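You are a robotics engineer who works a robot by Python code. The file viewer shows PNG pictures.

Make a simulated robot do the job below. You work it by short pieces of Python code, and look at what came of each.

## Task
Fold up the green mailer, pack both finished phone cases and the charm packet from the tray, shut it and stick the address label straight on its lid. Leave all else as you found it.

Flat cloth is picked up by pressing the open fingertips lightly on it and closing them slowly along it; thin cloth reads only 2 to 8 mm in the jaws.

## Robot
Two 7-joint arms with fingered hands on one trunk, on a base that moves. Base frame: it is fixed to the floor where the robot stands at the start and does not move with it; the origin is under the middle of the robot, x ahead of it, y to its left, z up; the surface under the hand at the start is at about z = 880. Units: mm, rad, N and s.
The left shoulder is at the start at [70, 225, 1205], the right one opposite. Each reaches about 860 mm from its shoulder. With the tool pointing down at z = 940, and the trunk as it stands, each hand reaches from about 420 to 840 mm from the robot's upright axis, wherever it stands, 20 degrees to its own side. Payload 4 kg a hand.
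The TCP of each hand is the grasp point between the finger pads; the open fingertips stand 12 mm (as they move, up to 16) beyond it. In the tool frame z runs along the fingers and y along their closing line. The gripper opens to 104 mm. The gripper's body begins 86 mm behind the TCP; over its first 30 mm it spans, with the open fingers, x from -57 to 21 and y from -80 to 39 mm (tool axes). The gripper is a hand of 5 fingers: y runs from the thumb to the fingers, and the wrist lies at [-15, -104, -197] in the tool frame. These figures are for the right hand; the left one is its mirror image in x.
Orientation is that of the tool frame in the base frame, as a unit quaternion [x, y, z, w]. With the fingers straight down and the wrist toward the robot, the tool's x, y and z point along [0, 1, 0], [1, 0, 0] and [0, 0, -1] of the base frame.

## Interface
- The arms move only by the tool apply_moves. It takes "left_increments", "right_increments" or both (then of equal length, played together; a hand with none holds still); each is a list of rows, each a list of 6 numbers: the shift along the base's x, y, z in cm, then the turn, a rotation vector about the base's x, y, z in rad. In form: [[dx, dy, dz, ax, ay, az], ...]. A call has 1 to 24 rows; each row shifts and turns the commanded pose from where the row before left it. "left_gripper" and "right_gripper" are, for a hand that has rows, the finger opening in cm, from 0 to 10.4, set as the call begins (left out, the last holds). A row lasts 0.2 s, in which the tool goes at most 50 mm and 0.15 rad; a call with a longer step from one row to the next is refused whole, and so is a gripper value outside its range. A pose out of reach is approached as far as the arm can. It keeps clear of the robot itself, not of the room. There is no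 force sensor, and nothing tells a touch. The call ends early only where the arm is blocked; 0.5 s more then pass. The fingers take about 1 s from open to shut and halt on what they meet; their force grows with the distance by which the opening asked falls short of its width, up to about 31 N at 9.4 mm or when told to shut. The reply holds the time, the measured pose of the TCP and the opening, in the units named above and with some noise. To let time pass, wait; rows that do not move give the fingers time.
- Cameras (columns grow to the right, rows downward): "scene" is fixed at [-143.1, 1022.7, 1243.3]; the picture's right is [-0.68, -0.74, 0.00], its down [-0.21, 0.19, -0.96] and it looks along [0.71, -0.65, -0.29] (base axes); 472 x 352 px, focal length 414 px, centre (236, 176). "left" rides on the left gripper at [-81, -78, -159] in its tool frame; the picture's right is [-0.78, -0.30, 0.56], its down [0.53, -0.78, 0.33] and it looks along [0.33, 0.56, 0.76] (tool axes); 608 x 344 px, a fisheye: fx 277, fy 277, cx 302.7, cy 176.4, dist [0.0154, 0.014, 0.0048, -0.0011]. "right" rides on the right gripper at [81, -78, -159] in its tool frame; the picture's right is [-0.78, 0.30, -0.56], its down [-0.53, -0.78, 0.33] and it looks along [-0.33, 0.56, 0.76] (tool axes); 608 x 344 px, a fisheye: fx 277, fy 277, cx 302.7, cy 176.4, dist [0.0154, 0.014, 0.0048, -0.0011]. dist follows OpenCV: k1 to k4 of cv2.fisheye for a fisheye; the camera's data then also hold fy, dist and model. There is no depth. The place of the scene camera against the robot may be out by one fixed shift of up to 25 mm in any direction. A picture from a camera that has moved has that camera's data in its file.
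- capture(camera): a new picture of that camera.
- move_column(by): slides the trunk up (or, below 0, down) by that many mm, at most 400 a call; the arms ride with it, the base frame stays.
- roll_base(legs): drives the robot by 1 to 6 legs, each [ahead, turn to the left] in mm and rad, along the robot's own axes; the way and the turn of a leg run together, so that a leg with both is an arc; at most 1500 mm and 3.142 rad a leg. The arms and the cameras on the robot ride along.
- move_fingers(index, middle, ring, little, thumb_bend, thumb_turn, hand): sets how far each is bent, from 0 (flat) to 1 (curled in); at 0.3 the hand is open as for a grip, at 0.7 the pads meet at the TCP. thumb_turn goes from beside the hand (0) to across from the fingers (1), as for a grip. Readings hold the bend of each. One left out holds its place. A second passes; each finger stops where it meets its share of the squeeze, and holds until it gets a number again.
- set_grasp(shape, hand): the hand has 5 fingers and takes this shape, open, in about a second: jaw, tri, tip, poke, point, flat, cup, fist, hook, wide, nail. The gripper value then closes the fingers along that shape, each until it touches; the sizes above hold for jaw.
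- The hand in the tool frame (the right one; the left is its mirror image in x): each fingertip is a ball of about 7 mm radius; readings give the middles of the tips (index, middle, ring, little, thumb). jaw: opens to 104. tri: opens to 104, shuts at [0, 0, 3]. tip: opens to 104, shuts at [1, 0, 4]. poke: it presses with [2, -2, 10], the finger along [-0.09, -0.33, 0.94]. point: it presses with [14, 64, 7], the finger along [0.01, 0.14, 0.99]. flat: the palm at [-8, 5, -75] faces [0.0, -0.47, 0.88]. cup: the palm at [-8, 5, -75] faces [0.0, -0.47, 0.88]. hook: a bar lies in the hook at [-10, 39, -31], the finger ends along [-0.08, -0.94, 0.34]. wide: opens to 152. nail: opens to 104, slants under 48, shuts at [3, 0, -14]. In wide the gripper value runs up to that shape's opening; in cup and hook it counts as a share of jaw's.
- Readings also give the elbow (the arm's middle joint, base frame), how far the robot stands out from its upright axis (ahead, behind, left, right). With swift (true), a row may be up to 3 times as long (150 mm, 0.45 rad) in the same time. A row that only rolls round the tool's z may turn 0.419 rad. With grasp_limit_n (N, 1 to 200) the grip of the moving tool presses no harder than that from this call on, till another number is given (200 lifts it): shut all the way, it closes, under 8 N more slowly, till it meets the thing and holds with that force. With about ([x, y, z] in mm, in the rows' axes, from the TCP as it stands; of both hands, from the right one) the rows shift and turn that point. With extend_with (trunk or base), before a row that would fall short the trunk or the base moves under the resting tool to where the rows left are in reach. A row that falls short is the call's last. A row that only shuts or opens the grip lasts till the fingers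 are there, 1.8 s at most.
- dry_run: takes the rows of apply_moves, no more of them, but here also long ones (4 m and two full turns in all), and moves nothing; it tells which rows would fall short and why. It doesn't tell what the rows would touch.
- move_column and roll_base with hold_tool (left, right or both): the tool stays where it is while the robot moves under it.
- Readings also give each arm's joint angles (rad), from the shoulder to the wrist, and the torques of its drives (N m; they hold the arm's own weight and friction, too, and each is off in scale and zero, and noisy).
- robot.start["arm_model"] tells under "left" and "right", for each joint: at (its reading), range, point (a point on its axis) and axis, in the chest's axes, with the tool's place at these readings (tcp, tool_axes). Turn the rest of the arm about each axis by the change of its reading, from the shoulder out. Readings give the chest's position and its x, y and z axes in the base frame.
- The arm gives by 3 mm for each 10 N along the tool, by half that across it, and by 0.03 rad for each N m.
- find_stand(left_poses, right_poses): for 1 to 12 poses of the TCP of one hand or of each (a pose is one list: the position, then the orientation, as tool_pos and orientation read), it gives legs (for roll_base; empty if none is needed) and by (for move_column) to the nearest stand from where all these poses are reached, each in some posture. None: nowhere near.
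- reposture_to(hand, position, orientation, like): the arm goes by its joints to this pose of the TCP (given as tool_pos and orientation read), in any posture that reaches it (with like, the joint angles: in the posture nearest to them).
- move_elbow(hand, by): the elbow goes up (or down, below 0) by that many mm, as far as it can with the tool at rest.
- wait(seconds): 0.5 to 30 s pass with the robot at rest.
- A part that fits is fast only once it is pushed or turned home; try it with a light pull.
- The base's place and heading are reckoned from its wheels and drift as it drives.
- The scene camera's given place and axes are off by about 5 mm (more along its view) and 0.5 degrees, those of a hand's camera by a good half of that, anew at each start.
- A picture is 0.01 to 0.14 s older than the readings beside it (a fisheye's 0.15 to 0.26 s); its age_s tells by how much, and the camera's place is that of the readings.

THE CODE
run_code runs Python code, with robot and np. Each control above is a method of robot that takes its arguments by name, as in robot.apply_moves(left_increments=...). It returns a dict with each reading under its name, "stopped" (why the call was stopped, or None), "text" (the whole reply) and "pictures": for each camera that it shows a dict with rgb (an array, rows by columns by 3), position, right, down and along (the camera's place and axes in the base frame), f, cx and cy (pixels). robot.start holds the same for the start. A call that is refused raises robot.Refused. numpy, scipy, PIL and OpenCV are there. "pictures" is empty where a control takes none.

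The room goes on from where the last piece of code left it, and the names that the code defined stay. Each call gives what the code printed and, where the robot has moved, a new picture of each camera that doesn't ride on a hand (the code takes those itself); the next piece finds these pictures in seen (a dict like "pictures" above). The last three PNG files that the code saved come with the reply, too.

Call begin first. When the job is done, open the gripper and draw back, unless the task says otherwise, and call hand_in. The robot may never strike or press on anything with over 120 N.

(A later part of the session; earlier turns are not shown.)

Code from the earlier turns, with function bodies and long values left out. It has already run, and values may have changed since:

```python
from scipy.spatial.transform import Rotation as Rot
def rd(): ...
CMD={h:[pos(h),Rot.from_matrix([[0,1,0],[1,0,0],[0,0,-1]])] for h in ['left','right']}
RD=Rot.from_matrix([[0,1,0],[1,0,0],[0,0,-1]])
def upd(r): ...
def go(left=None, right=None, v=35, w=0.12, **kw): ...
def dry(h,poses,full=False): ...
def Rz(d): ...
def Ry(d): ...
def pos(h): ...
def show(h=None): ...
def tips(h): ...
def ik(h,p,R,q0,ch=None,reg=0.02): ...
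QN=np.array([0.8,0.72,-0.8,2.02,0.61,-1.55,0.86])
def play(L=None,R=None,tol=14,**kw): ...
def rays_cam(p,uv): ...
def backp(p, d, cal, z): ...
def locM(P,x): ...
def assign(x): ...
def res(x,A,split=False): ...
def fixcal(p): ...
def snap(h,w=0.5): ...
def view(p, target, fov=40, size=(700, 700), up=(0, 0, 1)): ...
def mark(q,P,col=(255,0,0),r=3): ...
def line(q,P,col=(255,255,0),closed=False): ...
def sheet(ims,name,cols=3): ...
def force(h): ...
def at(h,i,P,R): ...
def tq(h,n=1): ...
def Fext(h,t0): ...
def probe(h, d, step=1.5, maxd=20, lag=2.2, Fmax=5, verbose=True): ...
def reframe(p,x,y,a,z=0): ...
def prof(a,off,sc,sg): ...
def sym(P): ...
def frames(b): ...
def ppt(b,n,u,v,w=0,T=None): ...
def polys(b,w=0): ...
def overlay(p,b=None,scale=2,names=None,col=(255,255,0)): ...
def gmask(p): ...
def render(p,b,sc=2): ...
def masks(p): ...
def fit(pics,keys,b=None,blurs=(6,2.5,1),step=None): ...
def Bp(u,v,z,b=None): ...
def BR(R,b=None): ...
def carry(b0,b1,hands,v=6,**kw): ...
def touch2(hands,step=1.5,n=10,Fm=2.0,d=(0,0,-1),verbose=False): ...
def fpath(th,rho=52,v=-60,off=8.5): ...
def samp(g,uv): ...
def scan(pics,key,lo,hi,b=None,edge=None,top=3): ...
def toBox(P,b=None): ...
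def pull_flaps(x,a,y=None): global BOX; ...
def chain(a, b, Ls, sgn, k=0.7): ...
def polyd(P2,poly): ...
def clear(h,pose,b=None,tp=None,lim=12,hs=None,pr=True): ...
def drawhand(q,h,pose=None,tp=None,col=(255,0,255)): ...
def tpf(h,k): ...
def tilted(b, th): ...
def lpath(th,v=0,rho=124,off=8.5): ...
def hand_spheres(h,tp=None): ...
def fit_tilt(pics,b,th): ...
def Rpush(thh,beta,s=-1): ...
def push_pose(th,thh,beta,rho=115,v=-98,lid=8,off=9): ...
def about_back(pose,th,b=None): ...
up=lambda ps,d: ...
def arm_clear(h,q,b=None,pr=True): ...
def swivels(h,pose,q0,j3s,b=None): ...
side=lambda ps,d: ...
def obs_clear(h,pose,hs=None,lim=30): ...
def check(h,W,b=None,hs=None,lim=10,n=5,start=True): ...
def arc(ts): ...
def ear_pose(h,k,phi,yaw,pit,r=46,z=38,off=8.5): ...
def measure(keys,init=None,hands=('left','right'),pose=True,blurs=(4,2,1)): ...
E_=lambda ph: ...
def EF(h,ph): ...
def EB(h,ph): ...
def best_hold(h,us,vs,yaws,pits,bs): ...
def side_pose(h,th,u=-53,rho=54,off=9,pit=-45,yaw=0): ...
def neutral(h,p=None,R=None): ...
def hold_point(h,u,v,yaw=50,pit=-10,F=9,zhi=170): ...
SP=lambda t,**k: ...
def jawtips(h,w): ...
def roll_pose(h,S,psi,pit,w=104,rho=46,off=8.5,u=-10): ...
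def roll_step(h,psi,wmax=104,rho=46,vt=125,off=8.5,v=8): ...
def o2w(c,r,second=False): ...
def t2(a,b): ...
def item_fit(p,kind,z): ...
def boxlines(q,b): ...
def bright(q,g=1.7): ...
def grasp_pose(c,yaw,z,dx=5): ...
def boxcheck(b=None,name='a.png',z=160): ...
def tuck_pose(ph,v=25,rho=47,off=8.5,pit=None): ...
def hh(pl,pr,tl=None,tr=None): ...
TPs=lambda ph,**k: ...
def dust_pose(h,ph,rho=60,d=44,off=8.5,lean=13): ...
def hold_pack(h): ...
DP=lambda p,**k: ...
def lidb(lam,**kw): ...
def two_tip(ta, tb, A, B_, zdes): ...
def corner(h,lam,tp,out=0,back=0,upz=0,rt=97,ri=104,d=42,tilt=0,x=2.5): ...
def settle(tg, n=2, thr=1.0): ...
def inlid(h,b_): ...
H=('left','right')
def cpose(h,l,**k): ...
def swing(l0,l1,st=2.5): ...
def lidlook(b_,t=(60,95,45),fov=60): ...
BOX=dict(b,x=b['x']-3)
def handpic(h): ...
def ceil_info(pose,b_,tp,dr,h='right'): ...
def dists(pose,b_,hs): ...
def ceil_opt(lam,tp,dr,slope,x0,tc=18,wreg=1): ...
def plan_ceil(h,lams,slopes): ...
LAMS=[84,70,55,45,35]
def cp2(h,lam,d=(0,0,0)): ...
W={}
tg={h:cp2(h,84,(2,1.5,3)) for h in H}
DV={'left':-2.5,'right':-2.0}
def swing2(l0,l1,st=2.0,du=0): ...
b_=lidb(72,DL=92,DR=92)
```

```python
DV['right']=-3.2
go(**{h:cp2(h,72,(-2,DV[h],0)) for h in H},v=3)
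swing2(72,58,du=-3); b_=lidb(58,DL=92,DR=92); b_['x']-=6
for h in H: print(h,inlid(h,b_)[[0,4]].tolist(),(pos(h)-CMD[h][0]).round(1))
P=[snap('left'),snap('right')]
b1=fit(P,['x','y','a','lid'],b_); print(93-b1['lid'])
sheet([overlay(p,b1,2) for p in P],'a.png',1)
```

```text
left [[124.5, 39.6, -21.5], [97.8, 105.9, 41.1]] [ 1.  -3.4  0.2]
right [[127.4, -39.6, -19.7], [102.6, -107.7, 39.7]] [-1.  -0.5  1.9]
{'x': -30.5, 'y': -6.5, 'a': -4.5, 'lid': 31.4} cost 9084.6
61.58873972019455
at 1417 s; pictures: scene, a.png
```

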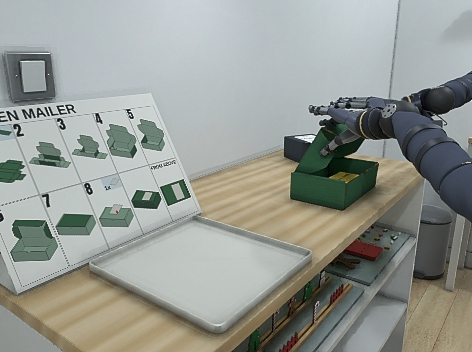

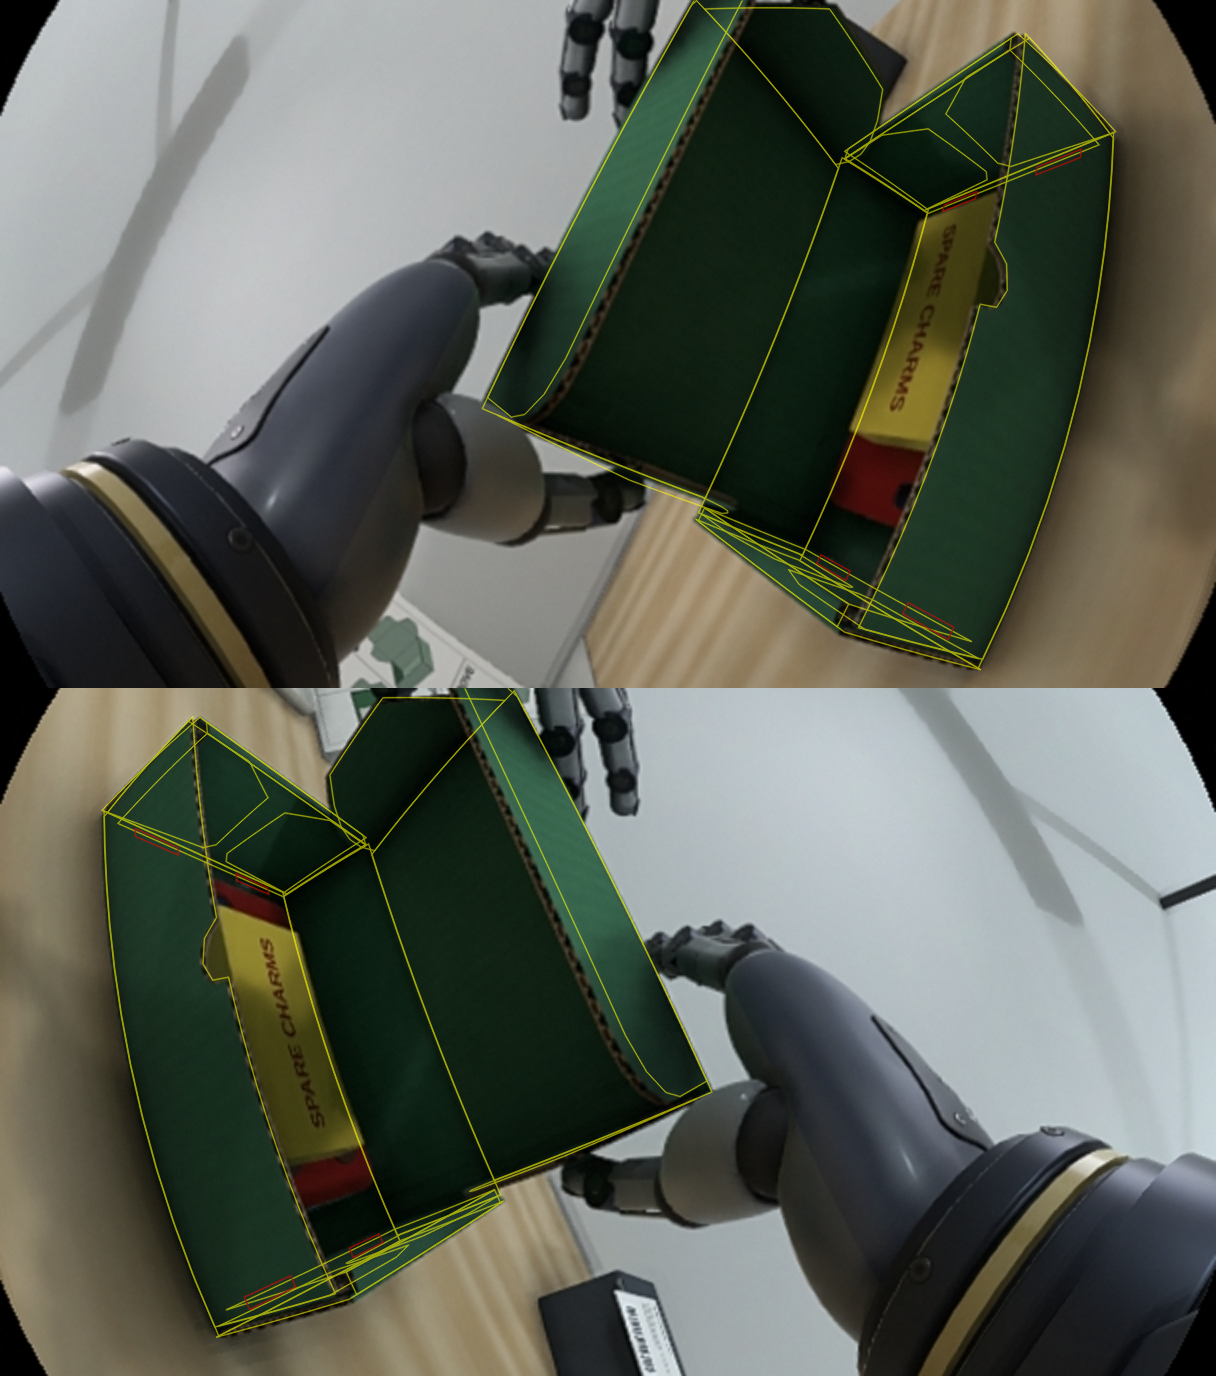

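```python
BOX=dict(BOX,x=b1['x'],y=b1['y'],a=b1['a'])
def seg_to(l0,l1,du1=0,dv=None,st=2.0,dz1=0):
    # from the current pose, blending into the planned arc
    ls=np.linspace(l0,l1,int(abs(l1-l0)/st)+2)[1:]; out={}
    for h in H:
        p0,R0=cp2(h,l0); e0=CMD[h][0]-p0; eR=(CMD[h][1]*R0.inv()).as_rotvec(); e1=cp2(h,l1,(du1,DV[h],dz1))[0]-cp2(h,l1)[0]; out[h]=[]
        for i,l in enumerate(ls):
            f=(i+1)/len(ls); p,R=cp2(h,l); out[h].append((p+e0*(1-f)+e1*f,Rot.from_rotvec(eR*(1-f))*R))
    play(out['left'],out['right']); upd(robot.wait(seconds=0.5))
for h in H: print(h,(CMD[h][0]-cp2(h,61.5)[0]).round(1),inlid(h,b1)[[0,4]].tolist())
DV={'left':-0.5,'right':-3.2}
seg_to(61.5,50,du1=4,dz1=-3); b_=lidb(50,DL=92,DR=92)
P=[snap('left'),snap('right')]
b1=fit(P,['x','y','a','lid'],b_); print(93-b1['lid'])
for h in H: print(h,inlid(h,b1)[[0,4]].tolist(),(pos(h)-CMD[h][0]).round(1))
sheet([bright(view(p,ppt(b1,'lid',135.8+60,s*102,45),45,(790,700)),2.4) for p,s in ((P[0],1),(P[1],-1))],'b.png',2)
sheet([overlay(p,b1,2) for p in P],'a.png',1)
```

```text
left [ 3.5 -2.7 -4.4] [[122.5, 39.8, -19.7], [92.2, 105.7, 41.7]]
right [ 5.8  3.  -4.4] [[124.9, -39.4, -18.4], [94.9, -108.4, 38.9]]
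{'x': -30.5, 'y': -6.3, 'a': -4.3, 'lid': 42.3} cost 5087.9
50.67167937064937
left [[119.3, 38.4, -18.0], [95.2, 107.3, 43.3]] [ 1.  -3.5  0.7]
right [[120.2, -39.3, -16.2], [96.7, -108.0, 43.2]] [ 0.5 -1.  -0.2]
at 1420 s; pictures: scene, b.png, a.png
```

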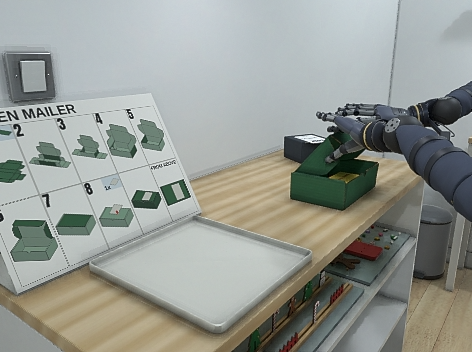

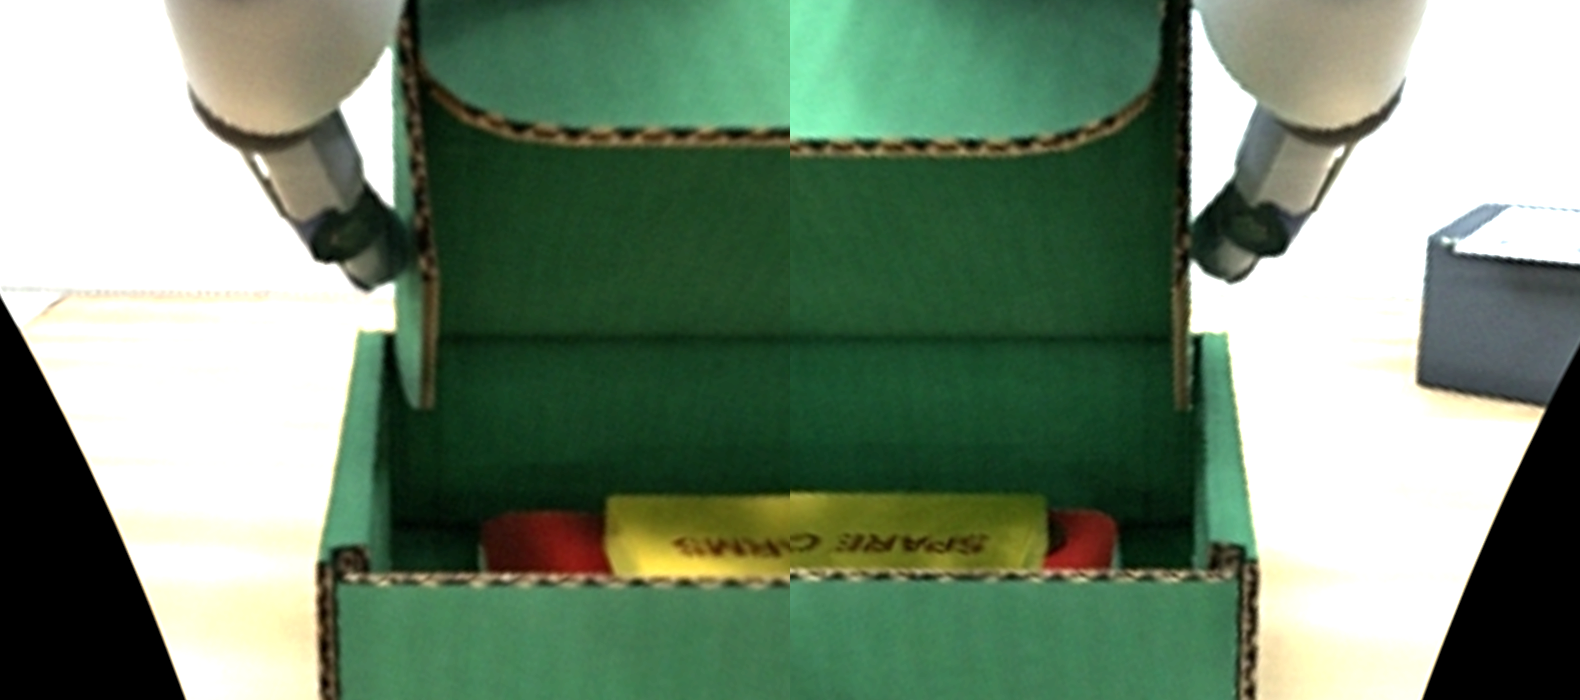

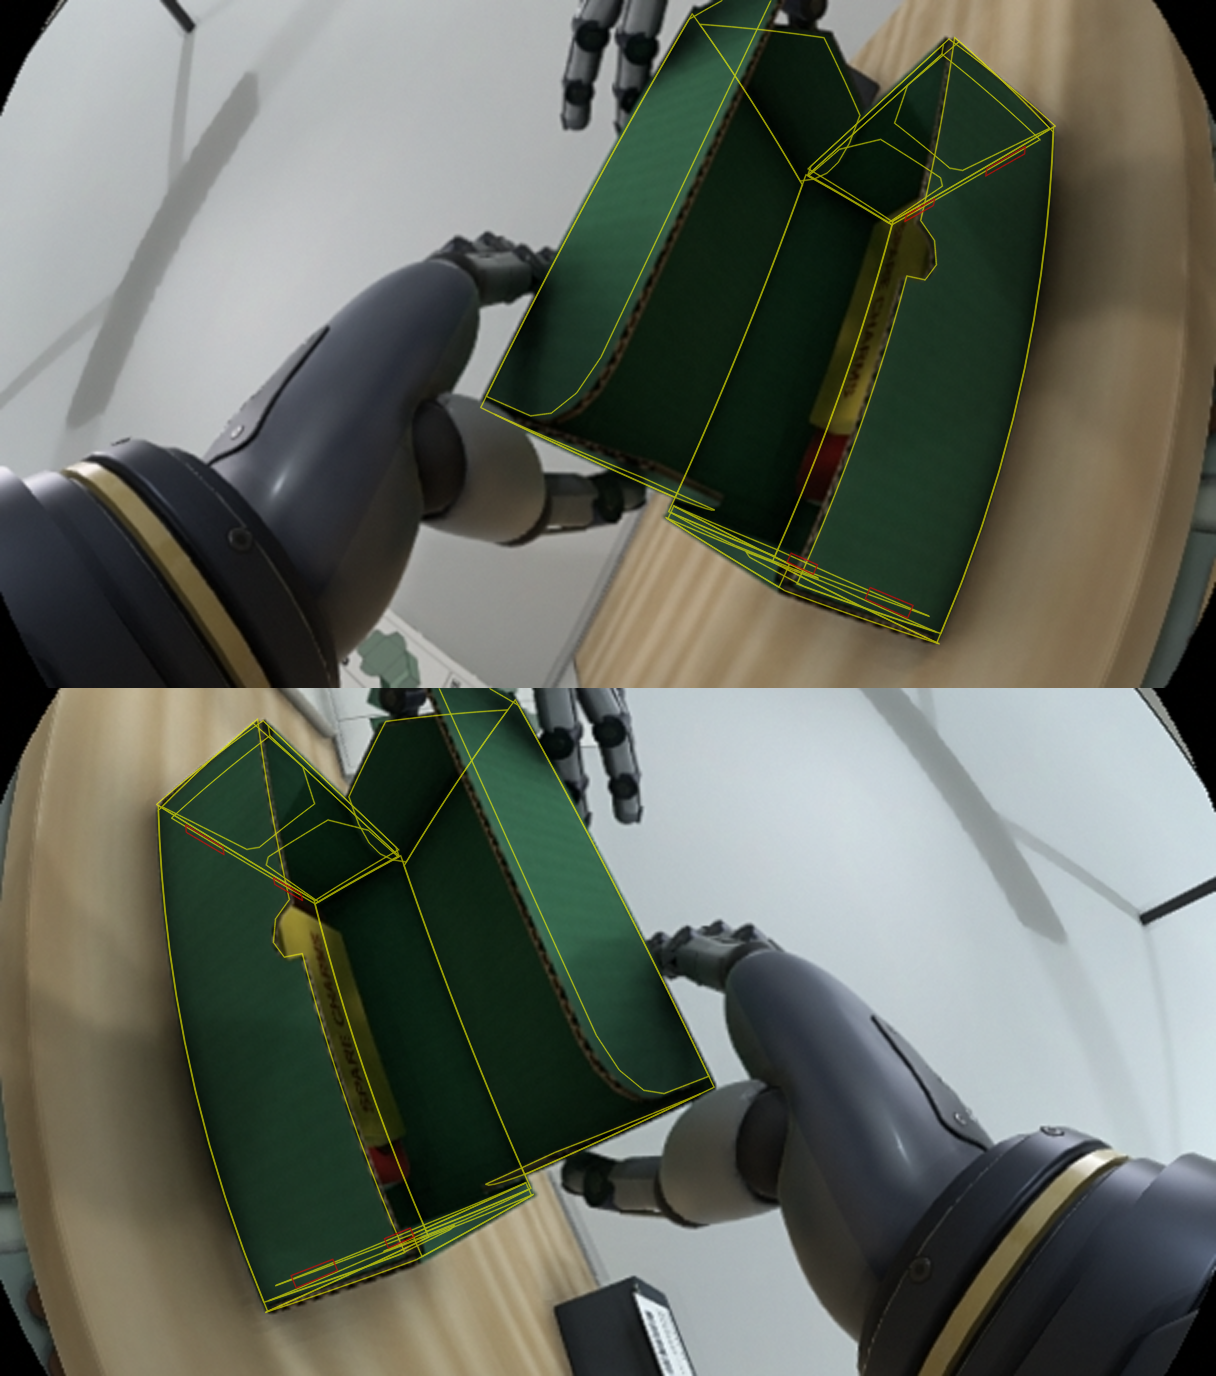

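```python
BOX=dict(BOX,x=b1['x'],y=b1['y'],a=b1['a'])
DV={'left':2.0,'right':-2.5}
seg_to(50.5,36,du1=3,dz1=-3); b_=lidb(36,DL=91,DR=91,tuck=84)
P=[snap('left'),snap('right')]
b1=fit(P,['x','y','a','lid'],b_); print(93-b1['lid']); b1['tuck']=scan(P,'tuck',65,100,b1)
for h in H: print(h,inlid(h,b1)[[0,4]].tolist(),toBox(tips(h)[4]).round(),(pos(h)-CMD[h][0]).round(1))
sheet([bright(view(p,ppt(b1,'lid',135.8+90,s*102,45),50,(790,700)),2.4) for p,s in ((P[0],1),(P[1],-1))],'b.png',2)
sheet([overlay(p,b1,2) for p in P],'a.png',1)
```

```text
{'x': -31.8, 'y': -4.9, 'a': -4.5, 'lid': 56.3} cost 2052.9
36.662389072662336
tuck per view [(80.5, 0.99), (81.5, 0.98)] joint 81.0
left [[123.5, 32.1, -15.7], [95.5, 107.9, 46.0]] [-33. 109.  89.] [-0.5 -3.2 -0.5]
right [[119.2, -38.2, -14.9], [96.4, -109.5, 41.7]] [ -32. -108.   93.] [ 0.5 -0.7  2.4]
at 1423 s; pictures: scene, b.png, a.png
```

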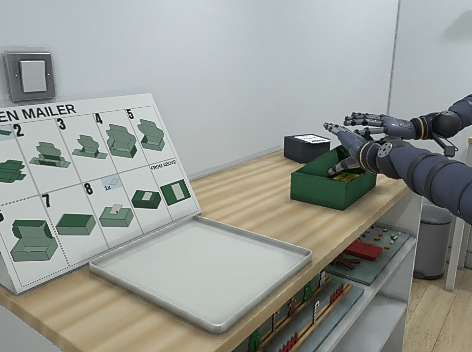

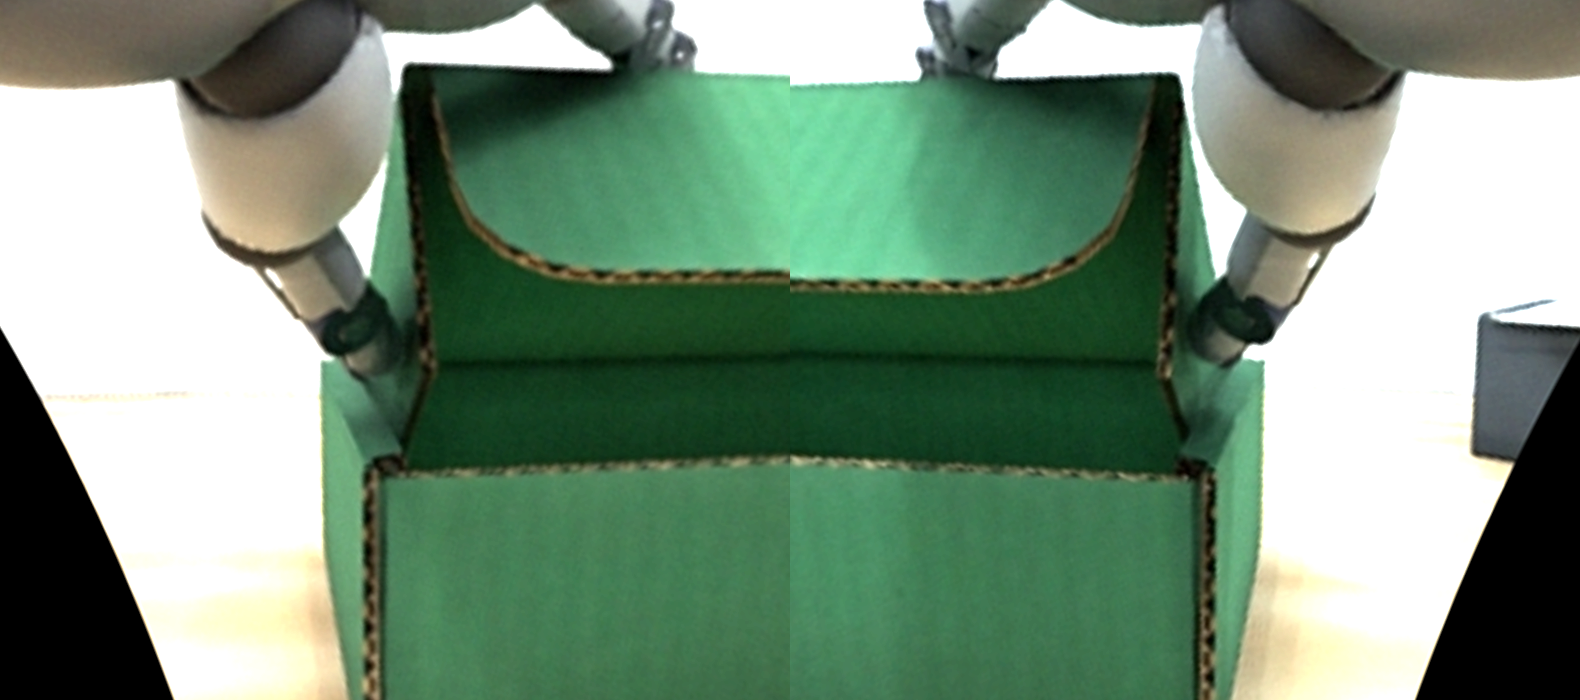

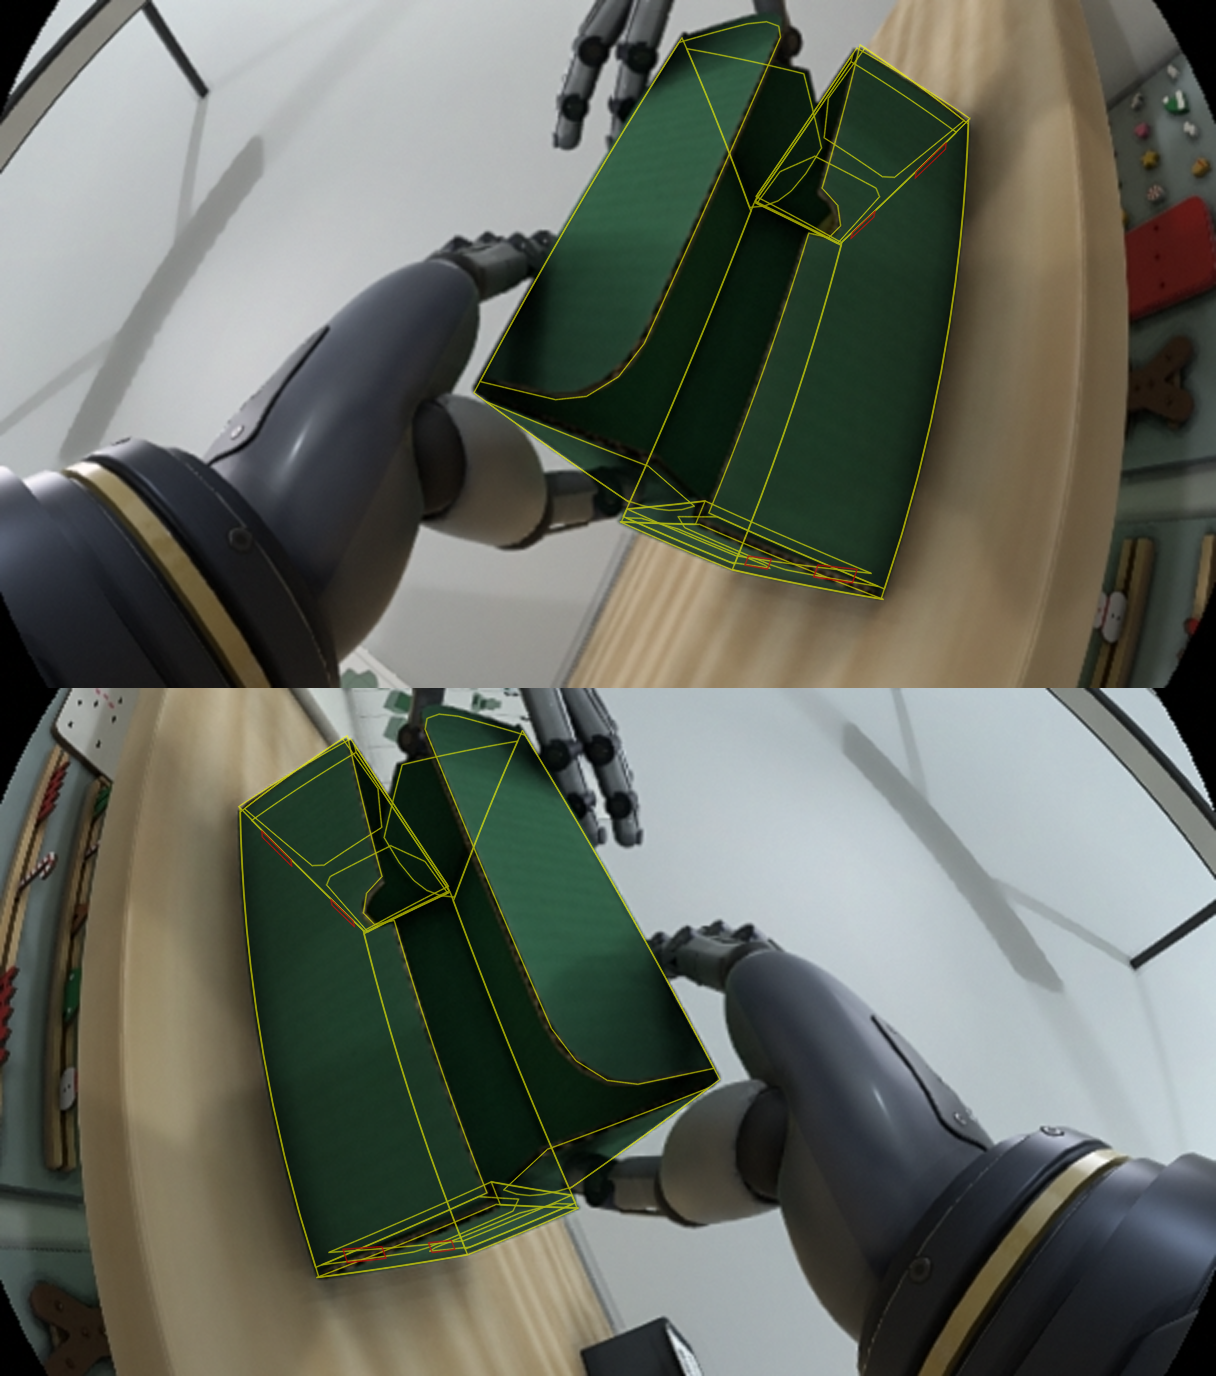

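```python
BOX=dict(BOX,x=b1['x'],y=b1['y'],a=b1['a'],DL=89,DR=89,tuck=81)
go(**{h:(CMD[h][0]+Rz(BOX['a']).apply([0,s*22,0]),None) for h,s in (('left',1),('right',-1))},v=4)
dlt=ppt(lidb(29),'lid',270.4,0)-ppt(lidb(36.7),'lid',270.4,0)
go(**{h:(CMD[h][0]+dlt+[2,0,0],None) for h in H},v=3)
P=[snap('left'),snap('right')]; b1=fit(P,['x','y','a','lid'],lidb(29)); print(93-b1['lid'])
W={h:[(CMD[h][0]+[0,s*5,45],None),(CMD[h][0]+[-15,s*40,80],None)] for h,s in (('left',1),('right',-1))}
go(**{h:W[h][0] for h in H},v=4); go(**{h:W[h][1] for h in H},v=15)
P=[snap('left'),snap('right')]; b1=fit(P,['x','y','a','lid'],lidb(42)); print(93-b1['lid']); b1['tuck']=scan(P,'tuck',65,100,b1)
sheet([overlay(p,b1,2) for p in P],'a.png',1)
```

```text
{'x': -31.8, 'y': -5.4, 'a': -4.6, 'lid': 64.5} cost 2066.9
28.47952058789133
{'x': -32.3, 'y': -4.9, 'a': -4.2, 'lid': 55.6} cost 1590.2
37.44443493727226
tuck per view [(79.5, 0.33), (81.5, 0.13)] joint 79.5
at 1433 s; pictures: scene, a.png
```

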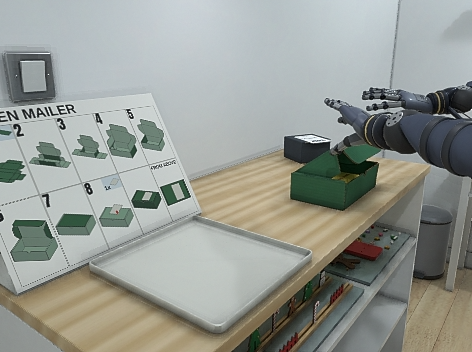

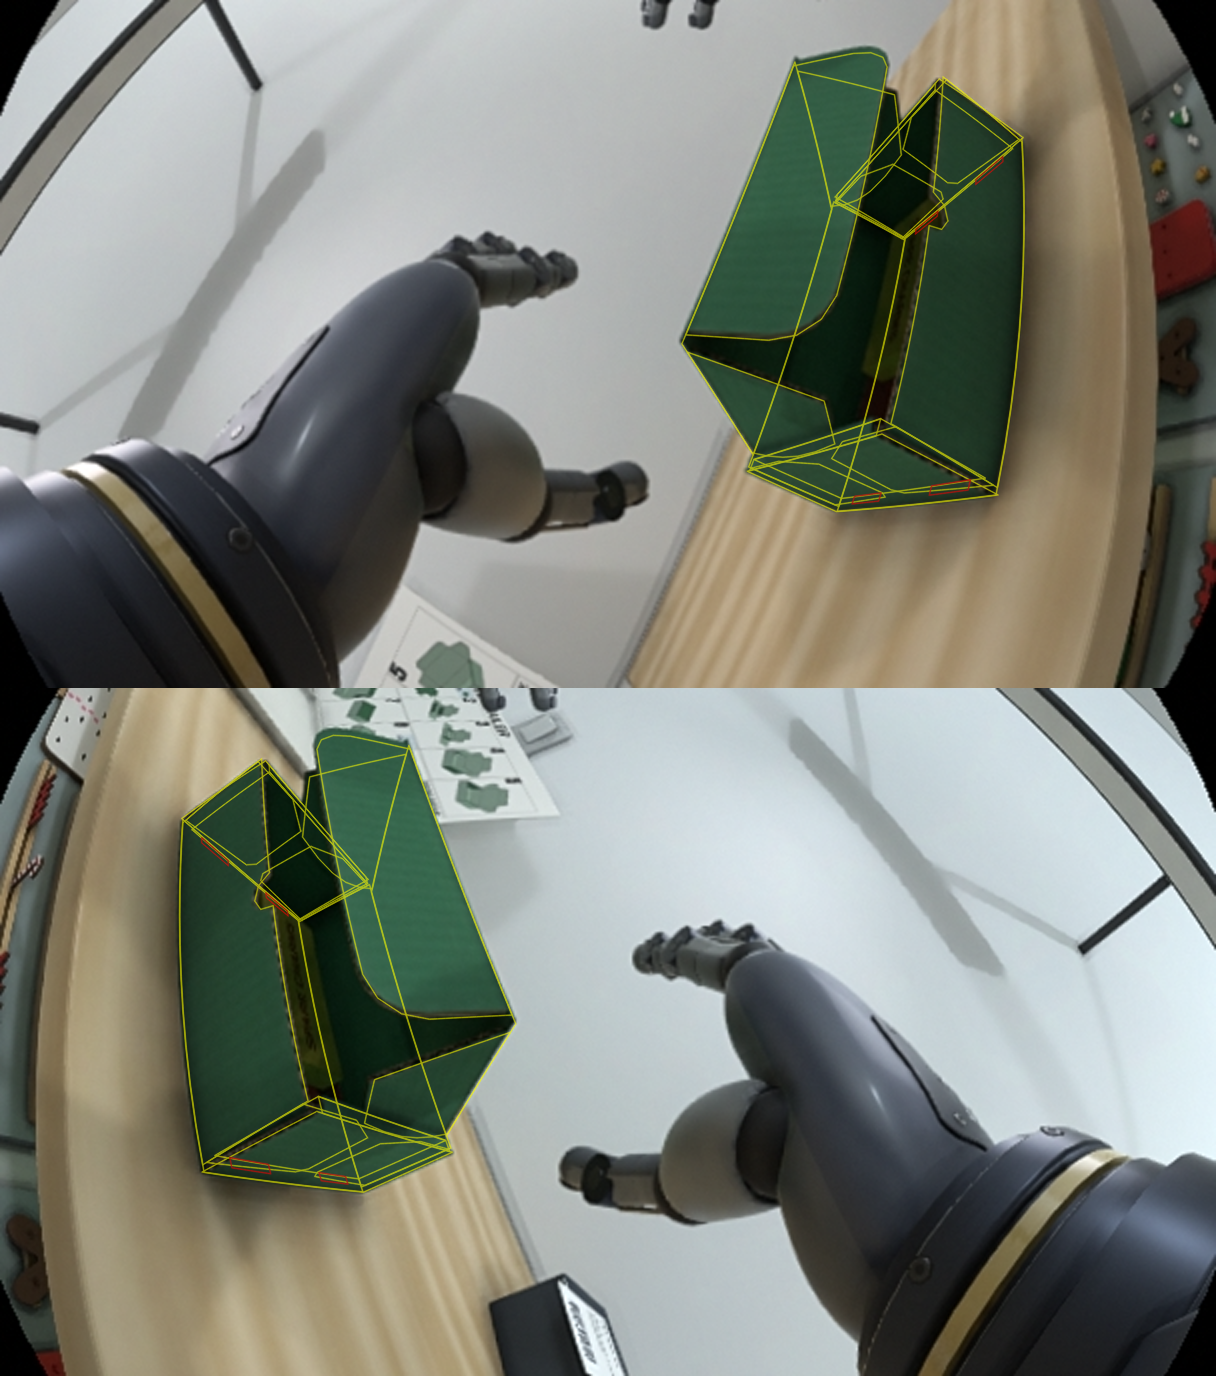

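```python
BOX=dict(b1,tuck=80); print({k:round(v,1) for k,v in BOX.items()})
def tuckgrip(lam,ph,tp,gap=0,d=36,v=-5,off=0):
    b_=lidb(lam,tuck=ph); Rl,t=frames(b_)['lid']; A=ppt(b_,'tuck',270.4+d,v,-8.5-off); a=Rl.T@(A-t)
    f=(tp[0]+tp[1])/2; dy,dz=(f-tp[4])[1:]; L=np.hypot(dy,dz); dw=-8.5-gap-a[2]; e=np.array([-np.sqrt(L*L-dw*dw),0,dw])/L
    E=Rl@e; X=Rl@np.array([0,1.,0]); R0=Rot.from_matrix(np.stack([X,E,np.cross(X,E)],1))
    R=R0*Rot.from_rotvec([-np.arctan2(dz,dy),0,0])
    return (A-R.apply(tp[4]),R),b_
tp=jawtips('right',44); q=np.array(rd()['right_joint angles'])
for a in ((37.4,80,dict(gap=6,off=8)),(35,90,{}),(31,102,{}),(26,102,{}),(21,101,{})):
    ps,b_=tuckgrip(a[0],a[1],tp,**a[2]); q,e=ik('right',*ps,q)
    print(a,toBox(ps[0]).round(),ps[1].apply([0,0,1]).round(2),q.round(1),round(e,2),'tip',toBox(ppt(b_,'tuck',332.5,0,-1.5)).round(1),clear('right',ps,b_,tp,lim=8,pr=False)[:6])
tl=tpf('left','poke'); q=np.array(rd()['left_joint angles'])
for yaw,pit in ((-60,-10),(-70,-20),(-50,-20)):
    pl=at('left',tl[0],Bp(80.5,5,52),BR(Rz(yaw)*Ry(pit)*RD)); q_,e=ik('left',*pl,QN)
    print(yaw,pit,q_.round(1),round(e,2),clear('left',pl,BOX,tl,lim=12,pr=False)[:6],hh(pl,tuckgrip(35,90,tp)[0],tl,tp))
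show()
```

```text
{'x': -32.3, 'y': -4.9, 'a': -4.2, 'F': 85, 'B': 87, 'lid': 55.6, 'DR': 89, 'eFR': 90, 'eBR': 90, 'eFL': 90, 'eBL': 90, 'SL': 90, 'SR': 90, 'TL': 90, 'IL': 90, 'TR': 90, 'IR': 90, 'tuck': 80, 'DL': 89}
(37.4, 80, {'gap': 6, 'off': 8}) [-45.  -5. 149.] [ 0.32 -0.02 -0.95] [ 0.9  0.2 -1.3  2.  -0.  -1.8  1.3] 0.0 tip [-81.3   0.  109.5] [(6.3, 'lid', 'middle3'), (6.7, 'lid', 'index3')]
(35, 90, {}) [-38.  -5. 131.] [ 0.29 -0.02 -0.96] [ 0.9  0.3 -1.3  2.   0.  -1.7  1.3] 0.0 tip [-74.8   0.   95.9] [(-0.0, 'tuck', 'thumb3'), (0.3, 'lid', 'middle3'), (0.7, 'lid', 'index3'), (3.5, 'lid', 'ring3')]
(31, 102, {}) [-36.  -5. 120.] [ 0.38 -0.03 -0.92] [ 0.9  0.3 -1.3  2.  -0.1 -1.7  1.3] 0.0 tip [-64.7  -0.   79.8] [(-0.0, 'tuck', 'thumb3'), (0.3, 'lid', 'middle3'), (0.7, 'lid', 'index3'), (3.4, 'lid', 'ring3')]
(26, 102, {}) [-40.  -5. 110.] [ 0.46 -0.03 -0.89] [ 0.8  0.3 -1.4  2.  -0.3 -1.7  1.4] 0.0 tip [-65.1   0.   67.8] [(0.0, 'tuck', 'thumb3'), (0.3, 'lid', 'middle3'), (0.7, 'lid', 'index3'), (3.4, 'lid', 'ring3')]
(21, 101, {}) [-44.  -5. 100.] [ 0.53 -0.04 -0.84] [ 0.8  0.3 -1.5  2.  -0.4 -1.6  1.5] 0.0 tip [-65.6   0.   56. ] [(0.0, 'tuck', 'thumb3'), (0.3, 'lid', 'middle3'), (0.7, 'lid', 'index3'), (3.4, 'lid', 'ring3'), (7.7, 'F', 'thumb3')]
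-60 -10 [ 0.8  0.3 -0.8  1.2  1.1 -1.  -0.6] 0.0 [(-9.0, 'lid', 'thumb2'), (-9.0, 'lid', 'thumb3'), (-2.3, 'lid', 'thumb1'), (-0.4, 'B', 'index3'), (-0.4, 'lid', 'index3'), (0.3, 'B', 'index2')] (21, 'cam', 'palm')
-70 -20 [ 0.7  0.2 -0.5  1.1  1.3 -1.1 -1. ] 0.0 [(-9.7, 'lid', 'thumb2'), (-8.3, 'lid', 'thumb3'), (-7.1, 'lid', 'thumb1'), (-1.9, 'B', 'index3'), (-1.8, 'lid', 'index3'), (-1.3, 'B', 'index2')] (58, 'palm', 'middle2')
-50 -20 [ 0.7  0.4 -0.8  1.4  1.1 -0.7 -0.4] 0.0 [(-10.5, 'lid', 'thumb1'), (-7.7, 'lid', 'thumb3'), (-4.5, 'lid', 'thumb2'), (-1.7, 'B', 'index3'), (-1.7, 'lid', 'index3'), (-1.1, 'B', 'index2')] (20, 'cam', 'thumb1')
left pos [-74.1 159.5 163.2] err [ 0.6 -2.3 -2.4] rerr [-0.001  0.002  0.001] open 76.7 j [ 0.06  1.09 -0.47  2.2   0.23 -0.17  0.23] elb [-460.  510.  250.]
right pos [ -94.  -162.2  166.4] err [-0.5  0.6 -0.2] rerr [-0.004 -0.001 -0.006] open 77.4 j [ 0.93  1.17 -1.52  2.26 -0.68 -0.54  1.31] elb [-434. -531.  323.]
at 1433 s; pictures: none, as the robot has not moved
```

```python
tl=tpf('left','point')
for yaw,pit,rol in ((-80,-10,0),(-80,-25,0),(-70,-10,12),(-75,-20,10),(-65,-15,15),(-85,-35,0)):
    pl=at('left',tl[0],Bp(80.5,10,56),BR(Ry(rol)*Rz(yaw)*Ry(pit)*RD)); q_,e=ik('left',*pl,QN)
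    print(yaw,pit,rol,q_.round(1),round(e,2),clear('left',pl,BOX,tl,lim=12,pr=False)[:7],hh(pl,tuckgrip(35,90,tp,v=-15)[0],tl,tp),obs_clear('left',pl,hand_spheres('left',tl),60))
```

```text
-80 -10 0 [ 0.9  0.2 -0.5  0.9  1.3 -1.3 -1.2] 0.0 [(-7.2, 'lid', 'thumb2'), (-7.2, 'lid', 'thumb3'), (-2.4, 'B', 'thumb2'), (-2.4, 'B', 'thumb3'), (-1.4, 'B', 'index2'), (-1.4, 'B', 'index3'), (-1.4, 'lid', 'index2')] (88, 'palm', 'index3') []
-80 -25 0 [ 0.8  0.2 -0.3  0.8  1.4 -1.4 -1.5] 0.0 [(-12.8, 'DL', 'thumb1'), (-12.1, 'lid', 'thumb1'), (-8.5, 'DL', 'thumb2'), (-8.0, 'IL', 'thumb1'), (-8.0, 'TL', 'thumb1'), (-7.9, 'IL', 'thumb2'), (-7.9, 'TL', 'thumb2')] (96, 'index1', 'index3') []
-70 -10 12 [ 0.9  0.2 -0.5  0.9  1.3 -1.4 -0.9] 0.0 [(-7.2, 'lid', 'thumb2'), (-7.2, 'lid', 'thumb3'), (0.1, 'B', 'index3'), (0.2, 'B', 'index2'), (0.2, 'lid', 'index2'), (0.2, 'lid', 'index3'), (3.1, 'B', 'thumb3')] (93, 'palm', 'index3') []
-75 -20 10 [ 0.8  0.2 -0.4  0.8  1.4 -1.4 -1.2] 0.0 [(-9.7, 'lid', 'thumb2'), (-8.7, 'lid', 'thumb3'), (-7.6, 'lid', 'thumb1'), (-6.4, 'DL', 'thumb1'), (-5.7, 'DL', 'thumb2'), (-3.9, 'B', 'thumb3'), (-2.3, 'B', 'thumb2')] (97, 'index1', 'index3') []
-65 -15 15 [ 0.8  0.3 -0.5  1.   1.3 -1.3 -0.8] 0.0 [(-9.9, 'lid', 'thumb2'), (-8.7, 'lid', 'thumb3'), (-3.0, 'lid', 'thumb1'), (-0.6, 'B', 'index2'), (-0.6, 'B', 'index3'), (-0.6, 'lid', 'index2'), (-0.6, 'lid', 'index3')] (93, 'palm', 'index3') []
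-85 -35 0 [ 1.1  0.1 -0.2  0.1  1.5 -1.5 -2. ] 0.29 [(-12.2, 'B', 'thumb1'), (-12.2, 'eBL', 'thumb1'), (-10.0, 'SL', 'thumb1'), (-8.5, 'B', 'thumb2'), (-8.0, 'B', 'thumb3'), (-6.3, 'TL', 'thumb1'), (-5.9, 'eBL', 'thumb2')] (103, 'index2', 'index3') []
at 1433 s; pictures: none, as the robot has not moved
```

```python
tl=tpf('left','jaw')
for yaw,pit,rol,v in ((-70,0,0,35),(-70,-10,8,35),(-60,0,8,45),(-60,-10,8,45),(-50,0,12,55),(-65,5,5,30)):
    pl=at('left',tl[0],Bp(80.5,v,52),BR(Ry(rol)*Rz(yaw)*Ry(pit)*RD)); q_,e=ik('left',*pl,QN)
    print(yaw,pit,rol,q_.round(1),round(e,2),clear('left',pl,BOX,tl,lim=14,pr=False)[:7],hh(pl,tuckgrip(35,90,tp,v=v-20)[0],tl,tp),obs_clear('left',pl,hand_spheres('left',tl),60))
```

```text
-70 0 0 [ 0.9  0.4 -0.7  1.2  1.2 -1.3 -0.8] 0.0 [(-3.4, 'B', 'index2'), (-3.4, 'B', 'index3'), (-3.4, 'lid', 'index2'), (-3.4, 'lid', 'index3'), (10.8, 'lid', 'index1')] (67, 'palm', 'index3') []
-70 -10 8 [ 0.8  0.3 -0.5  1.   1.3 -1.3 -1. ] 0.0 [(-2.2, 'B', 'index2'), (-2.2, 'B', 'index3'), (-2.2, 'lid', 'index2'), (-2.2, 'lid', 'index3'), (10.9, 'lid', 'index1'), (12.7, 'B', 'index1')] (79, 'palm', 'index3') []
-60 0 8 [ 0.9  0.4 -0.7  1.2  1.2 -1.3 -0.6] 0.0 [(-1.7, 'B', 'index2'), (-1.7, 'B', 'index3'), (-1.7, 'lid', 'index2'), (-1.7, 'lid', 'index3'), (13.6, 'lid', 'index1')] (60, 'cam', 'palm') []
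-60 -10 8 [ 0.8  0.4 -0.6  1.2  1.3 -1.2 -0.7] 0.0 [(-3.5, 'B', 'index2'), (-3.5, 'B', 'index3'), (-3.5, 'lid', 'index2'), (-3.5, 'lid', 'index3'), (9.4, 'lid', 'index1'), (12.5, 'B', 'index1')] (72, 'palm', 'index3') []
-50 0 12 [ 0.9  0.4 -0.7  1.3  1.1 -1.3 -0.4] 0.0 [(-1.1, 'B', 'index2'), (-1.1, 'B', 'index3'), (-1.1, 'lid', 'index2'), (-1.1, 'lid', 'index3')] (39, 'cam', 'palm') []
-65 5 5 [ 0.9  0.3 -0.7  1.1  1.1 -1.4 -0.7] 0.0 [(-1.4, 'B', 'index2'), (-1.4, 'B', 'index3'), (-1.4, 'lid', 'index2'), (-1.4, 'lid', 'index3')] (59, 'cam', 'palm') []
at 1433 s; pictures: none, as the robot has not moved
```

```python
go(left=(Bp(-30,200,200),None),right=(Bp(-70,-180,215),None),v=25)
for h in H: upd(robot.set_grasp(shape='jaw',hand=h))
Rl_=BR(Ry(8)*Rz(-65)*Ry(-5)*RD); tl=tpf('left','jaw')
WL=[(Bp(30,190,200),BR(Rz(-45)*Ry(-5)*RD)),at('left',tl[0],Bp(100,60,140),Rl_),at('left',tl[0],Bp(95,35,50),Rl_)]
check('left',WL,lim=12); r=dry('left',WL); assert 'every row' in r['text']
ps,b_=tuckgrip(37.4,80,tp,gap=7,off=9,v=20)
WR_=[(Bp(-70,-100,215),BR(Ry(-20)*RD)),(ps[0]+[-14,0,40],ps[1]),ps]
check('right',WR_,hs=hand_spheres('right',tp),lim=12); r=dry('right',WR_+[tuckgrip(l,102,tp,v=20)[0] for l in (31,21)]); assert 'every row' in r['text']
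go(left=WL[:2]); go(left=WL[2],v=15)
go(right=WR_[:2],right_gripper=4.4); upd(robot.wait(seconds=0.5)); tp=np.array(rd()['right_fingertips']); print(tp)
tg={'left':at('left',0,Bp(84,35,50),Rl_),'right':tuckgrip(37.4,80,tp,gap=7,off=9,v=20)[0]}
go(**tg,v=8); settle(tg); show()
P=[snap('left'),snap('right')]; sheet([overlay(p,BOX,2) for p in P],'a.png',1)
```

```text
left 0 []
   left 1 []
   left 2 []
every row is in reach
left fingertips at the last pose, as now bent (base frame): [[539.0, 178.0, 928.0], [553.0, 186.0, 925.0], [567.0, 197.0, 926.0], [580.0, 209.0, 943.0], [473.0, 275.0, 925.0]]
   right 0 []
   right 1 []
   right 2 [(7.2, 'lid', 'middle3'), (9.0, 'tuck', 'thumb3')]
every row is in reach
right fingertips at the last pose, as now bent (base frame): [[453.0, 153.0, 1009.0], [458.0, 136.0, 1009.0], [459.0, 119.0, 1012.0], [449.0, 102.0, 1025.0], [357.0, 128.0, 947.0]]
[[  6.   28.8   4.2]
 [-10.8  29.4   3.9]
 [-28.5  29.7  -0.4]
 [-43.1  31.1 -12.1]
 [  0.1 -30.3   3.1]]
{'left': array([-0.1,  1.3,  0.1]), 'right': array([-1.6, -2.4,  0.6])}
left pos [38.6 80.7 52.6] err [ 1.4 -0.1 -1.9] rerr [-0.002  0.003  0.002] open 102.7 j [ 1.09  0.52 -1.21  1.11  1.7  -1.02 -0.74] elb [-229.  353.  277.]
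right pos [-77.3  15.9 153.5] err [-0.7 -0.1  0.7] rerr [-0.001 -0.005 -0.   ] open 44.1 j [ 1.11  0.22 -1.46  1.95  0.18 -1.77  1.5 ] elb [-237. -297.  265.]
at 1450 s; pictures: scene, a.png
```

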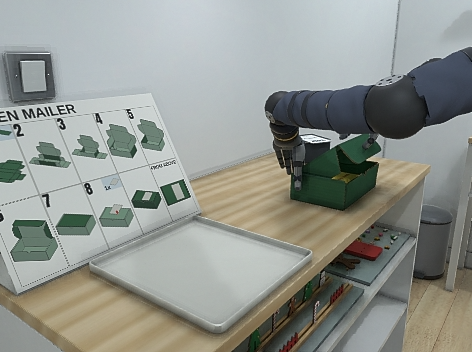

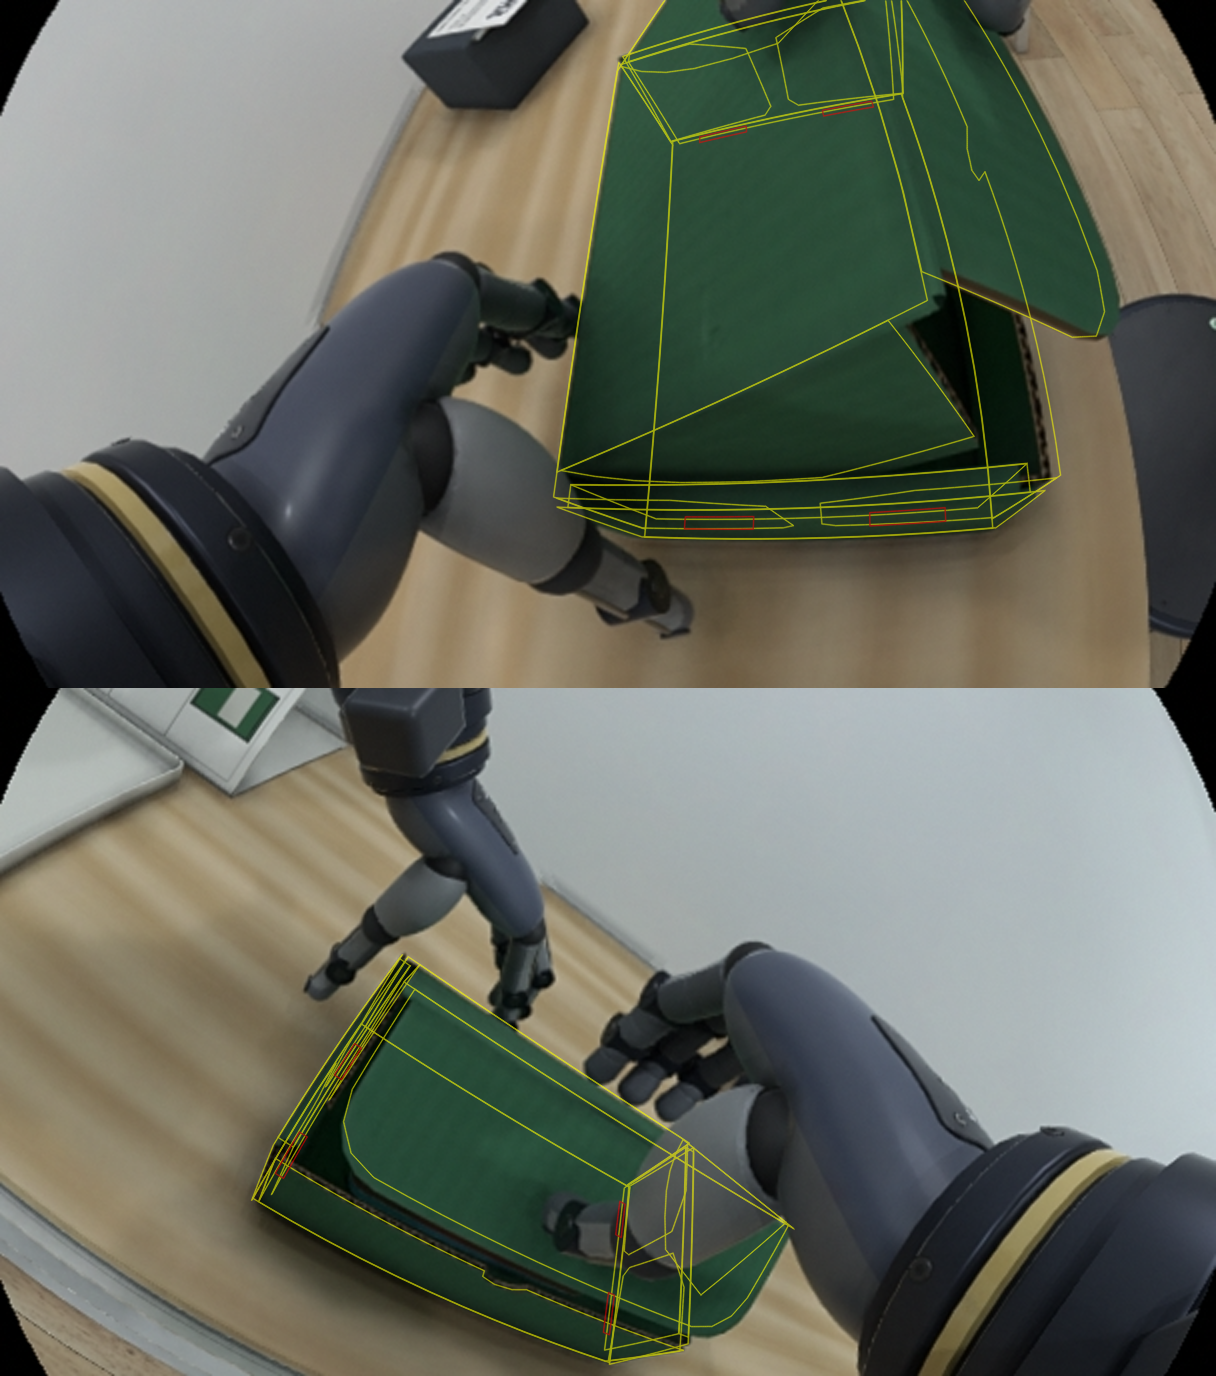

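```python
BOX['x']+=1
ps=[tuckgrip(37,82,tp,gap=1,v=20)[0],tuckgrip(35,90,tp,v=20)[0],tuckgrip(30,102,tp,v=20)[0]]
go(right=ps,v=3); show('right')
P=[snap('left'),snap('right')]; b_=lidb(30,tuck=102)
b1=fit(P,['x','y','a','lid','tuck'],b_); print(93-b1['lid'],toBox(ppt(b1,'tuck',332.5,0,-1.5),b1).round(1),inlid('right',b1).tolist())
sheet([overlay(p,b1,2) for p in P],'a.png',1)
sheet([bright(view(p,Bp(-62,s,85),f,(790,700)),2.4) for p,s,f in ((P[0],90,50),(P[1],40,60))],'b.png',2)
```

```text
right pos [-67.4  16.9 120.9] err [-1.5 -0.7  0.8] rerr [ 0.001 -0.002 -0.001] open 44.7 j [ 1.08  0.22 -1.54  1.9   0.08 -1.7   1.56] elb [-246. -295.  251.]
{'x': -26.3, 'y': -5.6, 'a': -5.0, 'lid': 68.1, 'tuck': 92.7} cost 1782.6
24.932154438145517 [-74.7   0.   68.5] [[102.5, 25.3, -14.6], [102.1, 8.5, -15.3], [104.8, -9.2, -18.6], [112.1, -23.8, -27.8], [144.0, 18.2, 27.0]]
at 1454 s; pictures: scene, a.png, b.png
```

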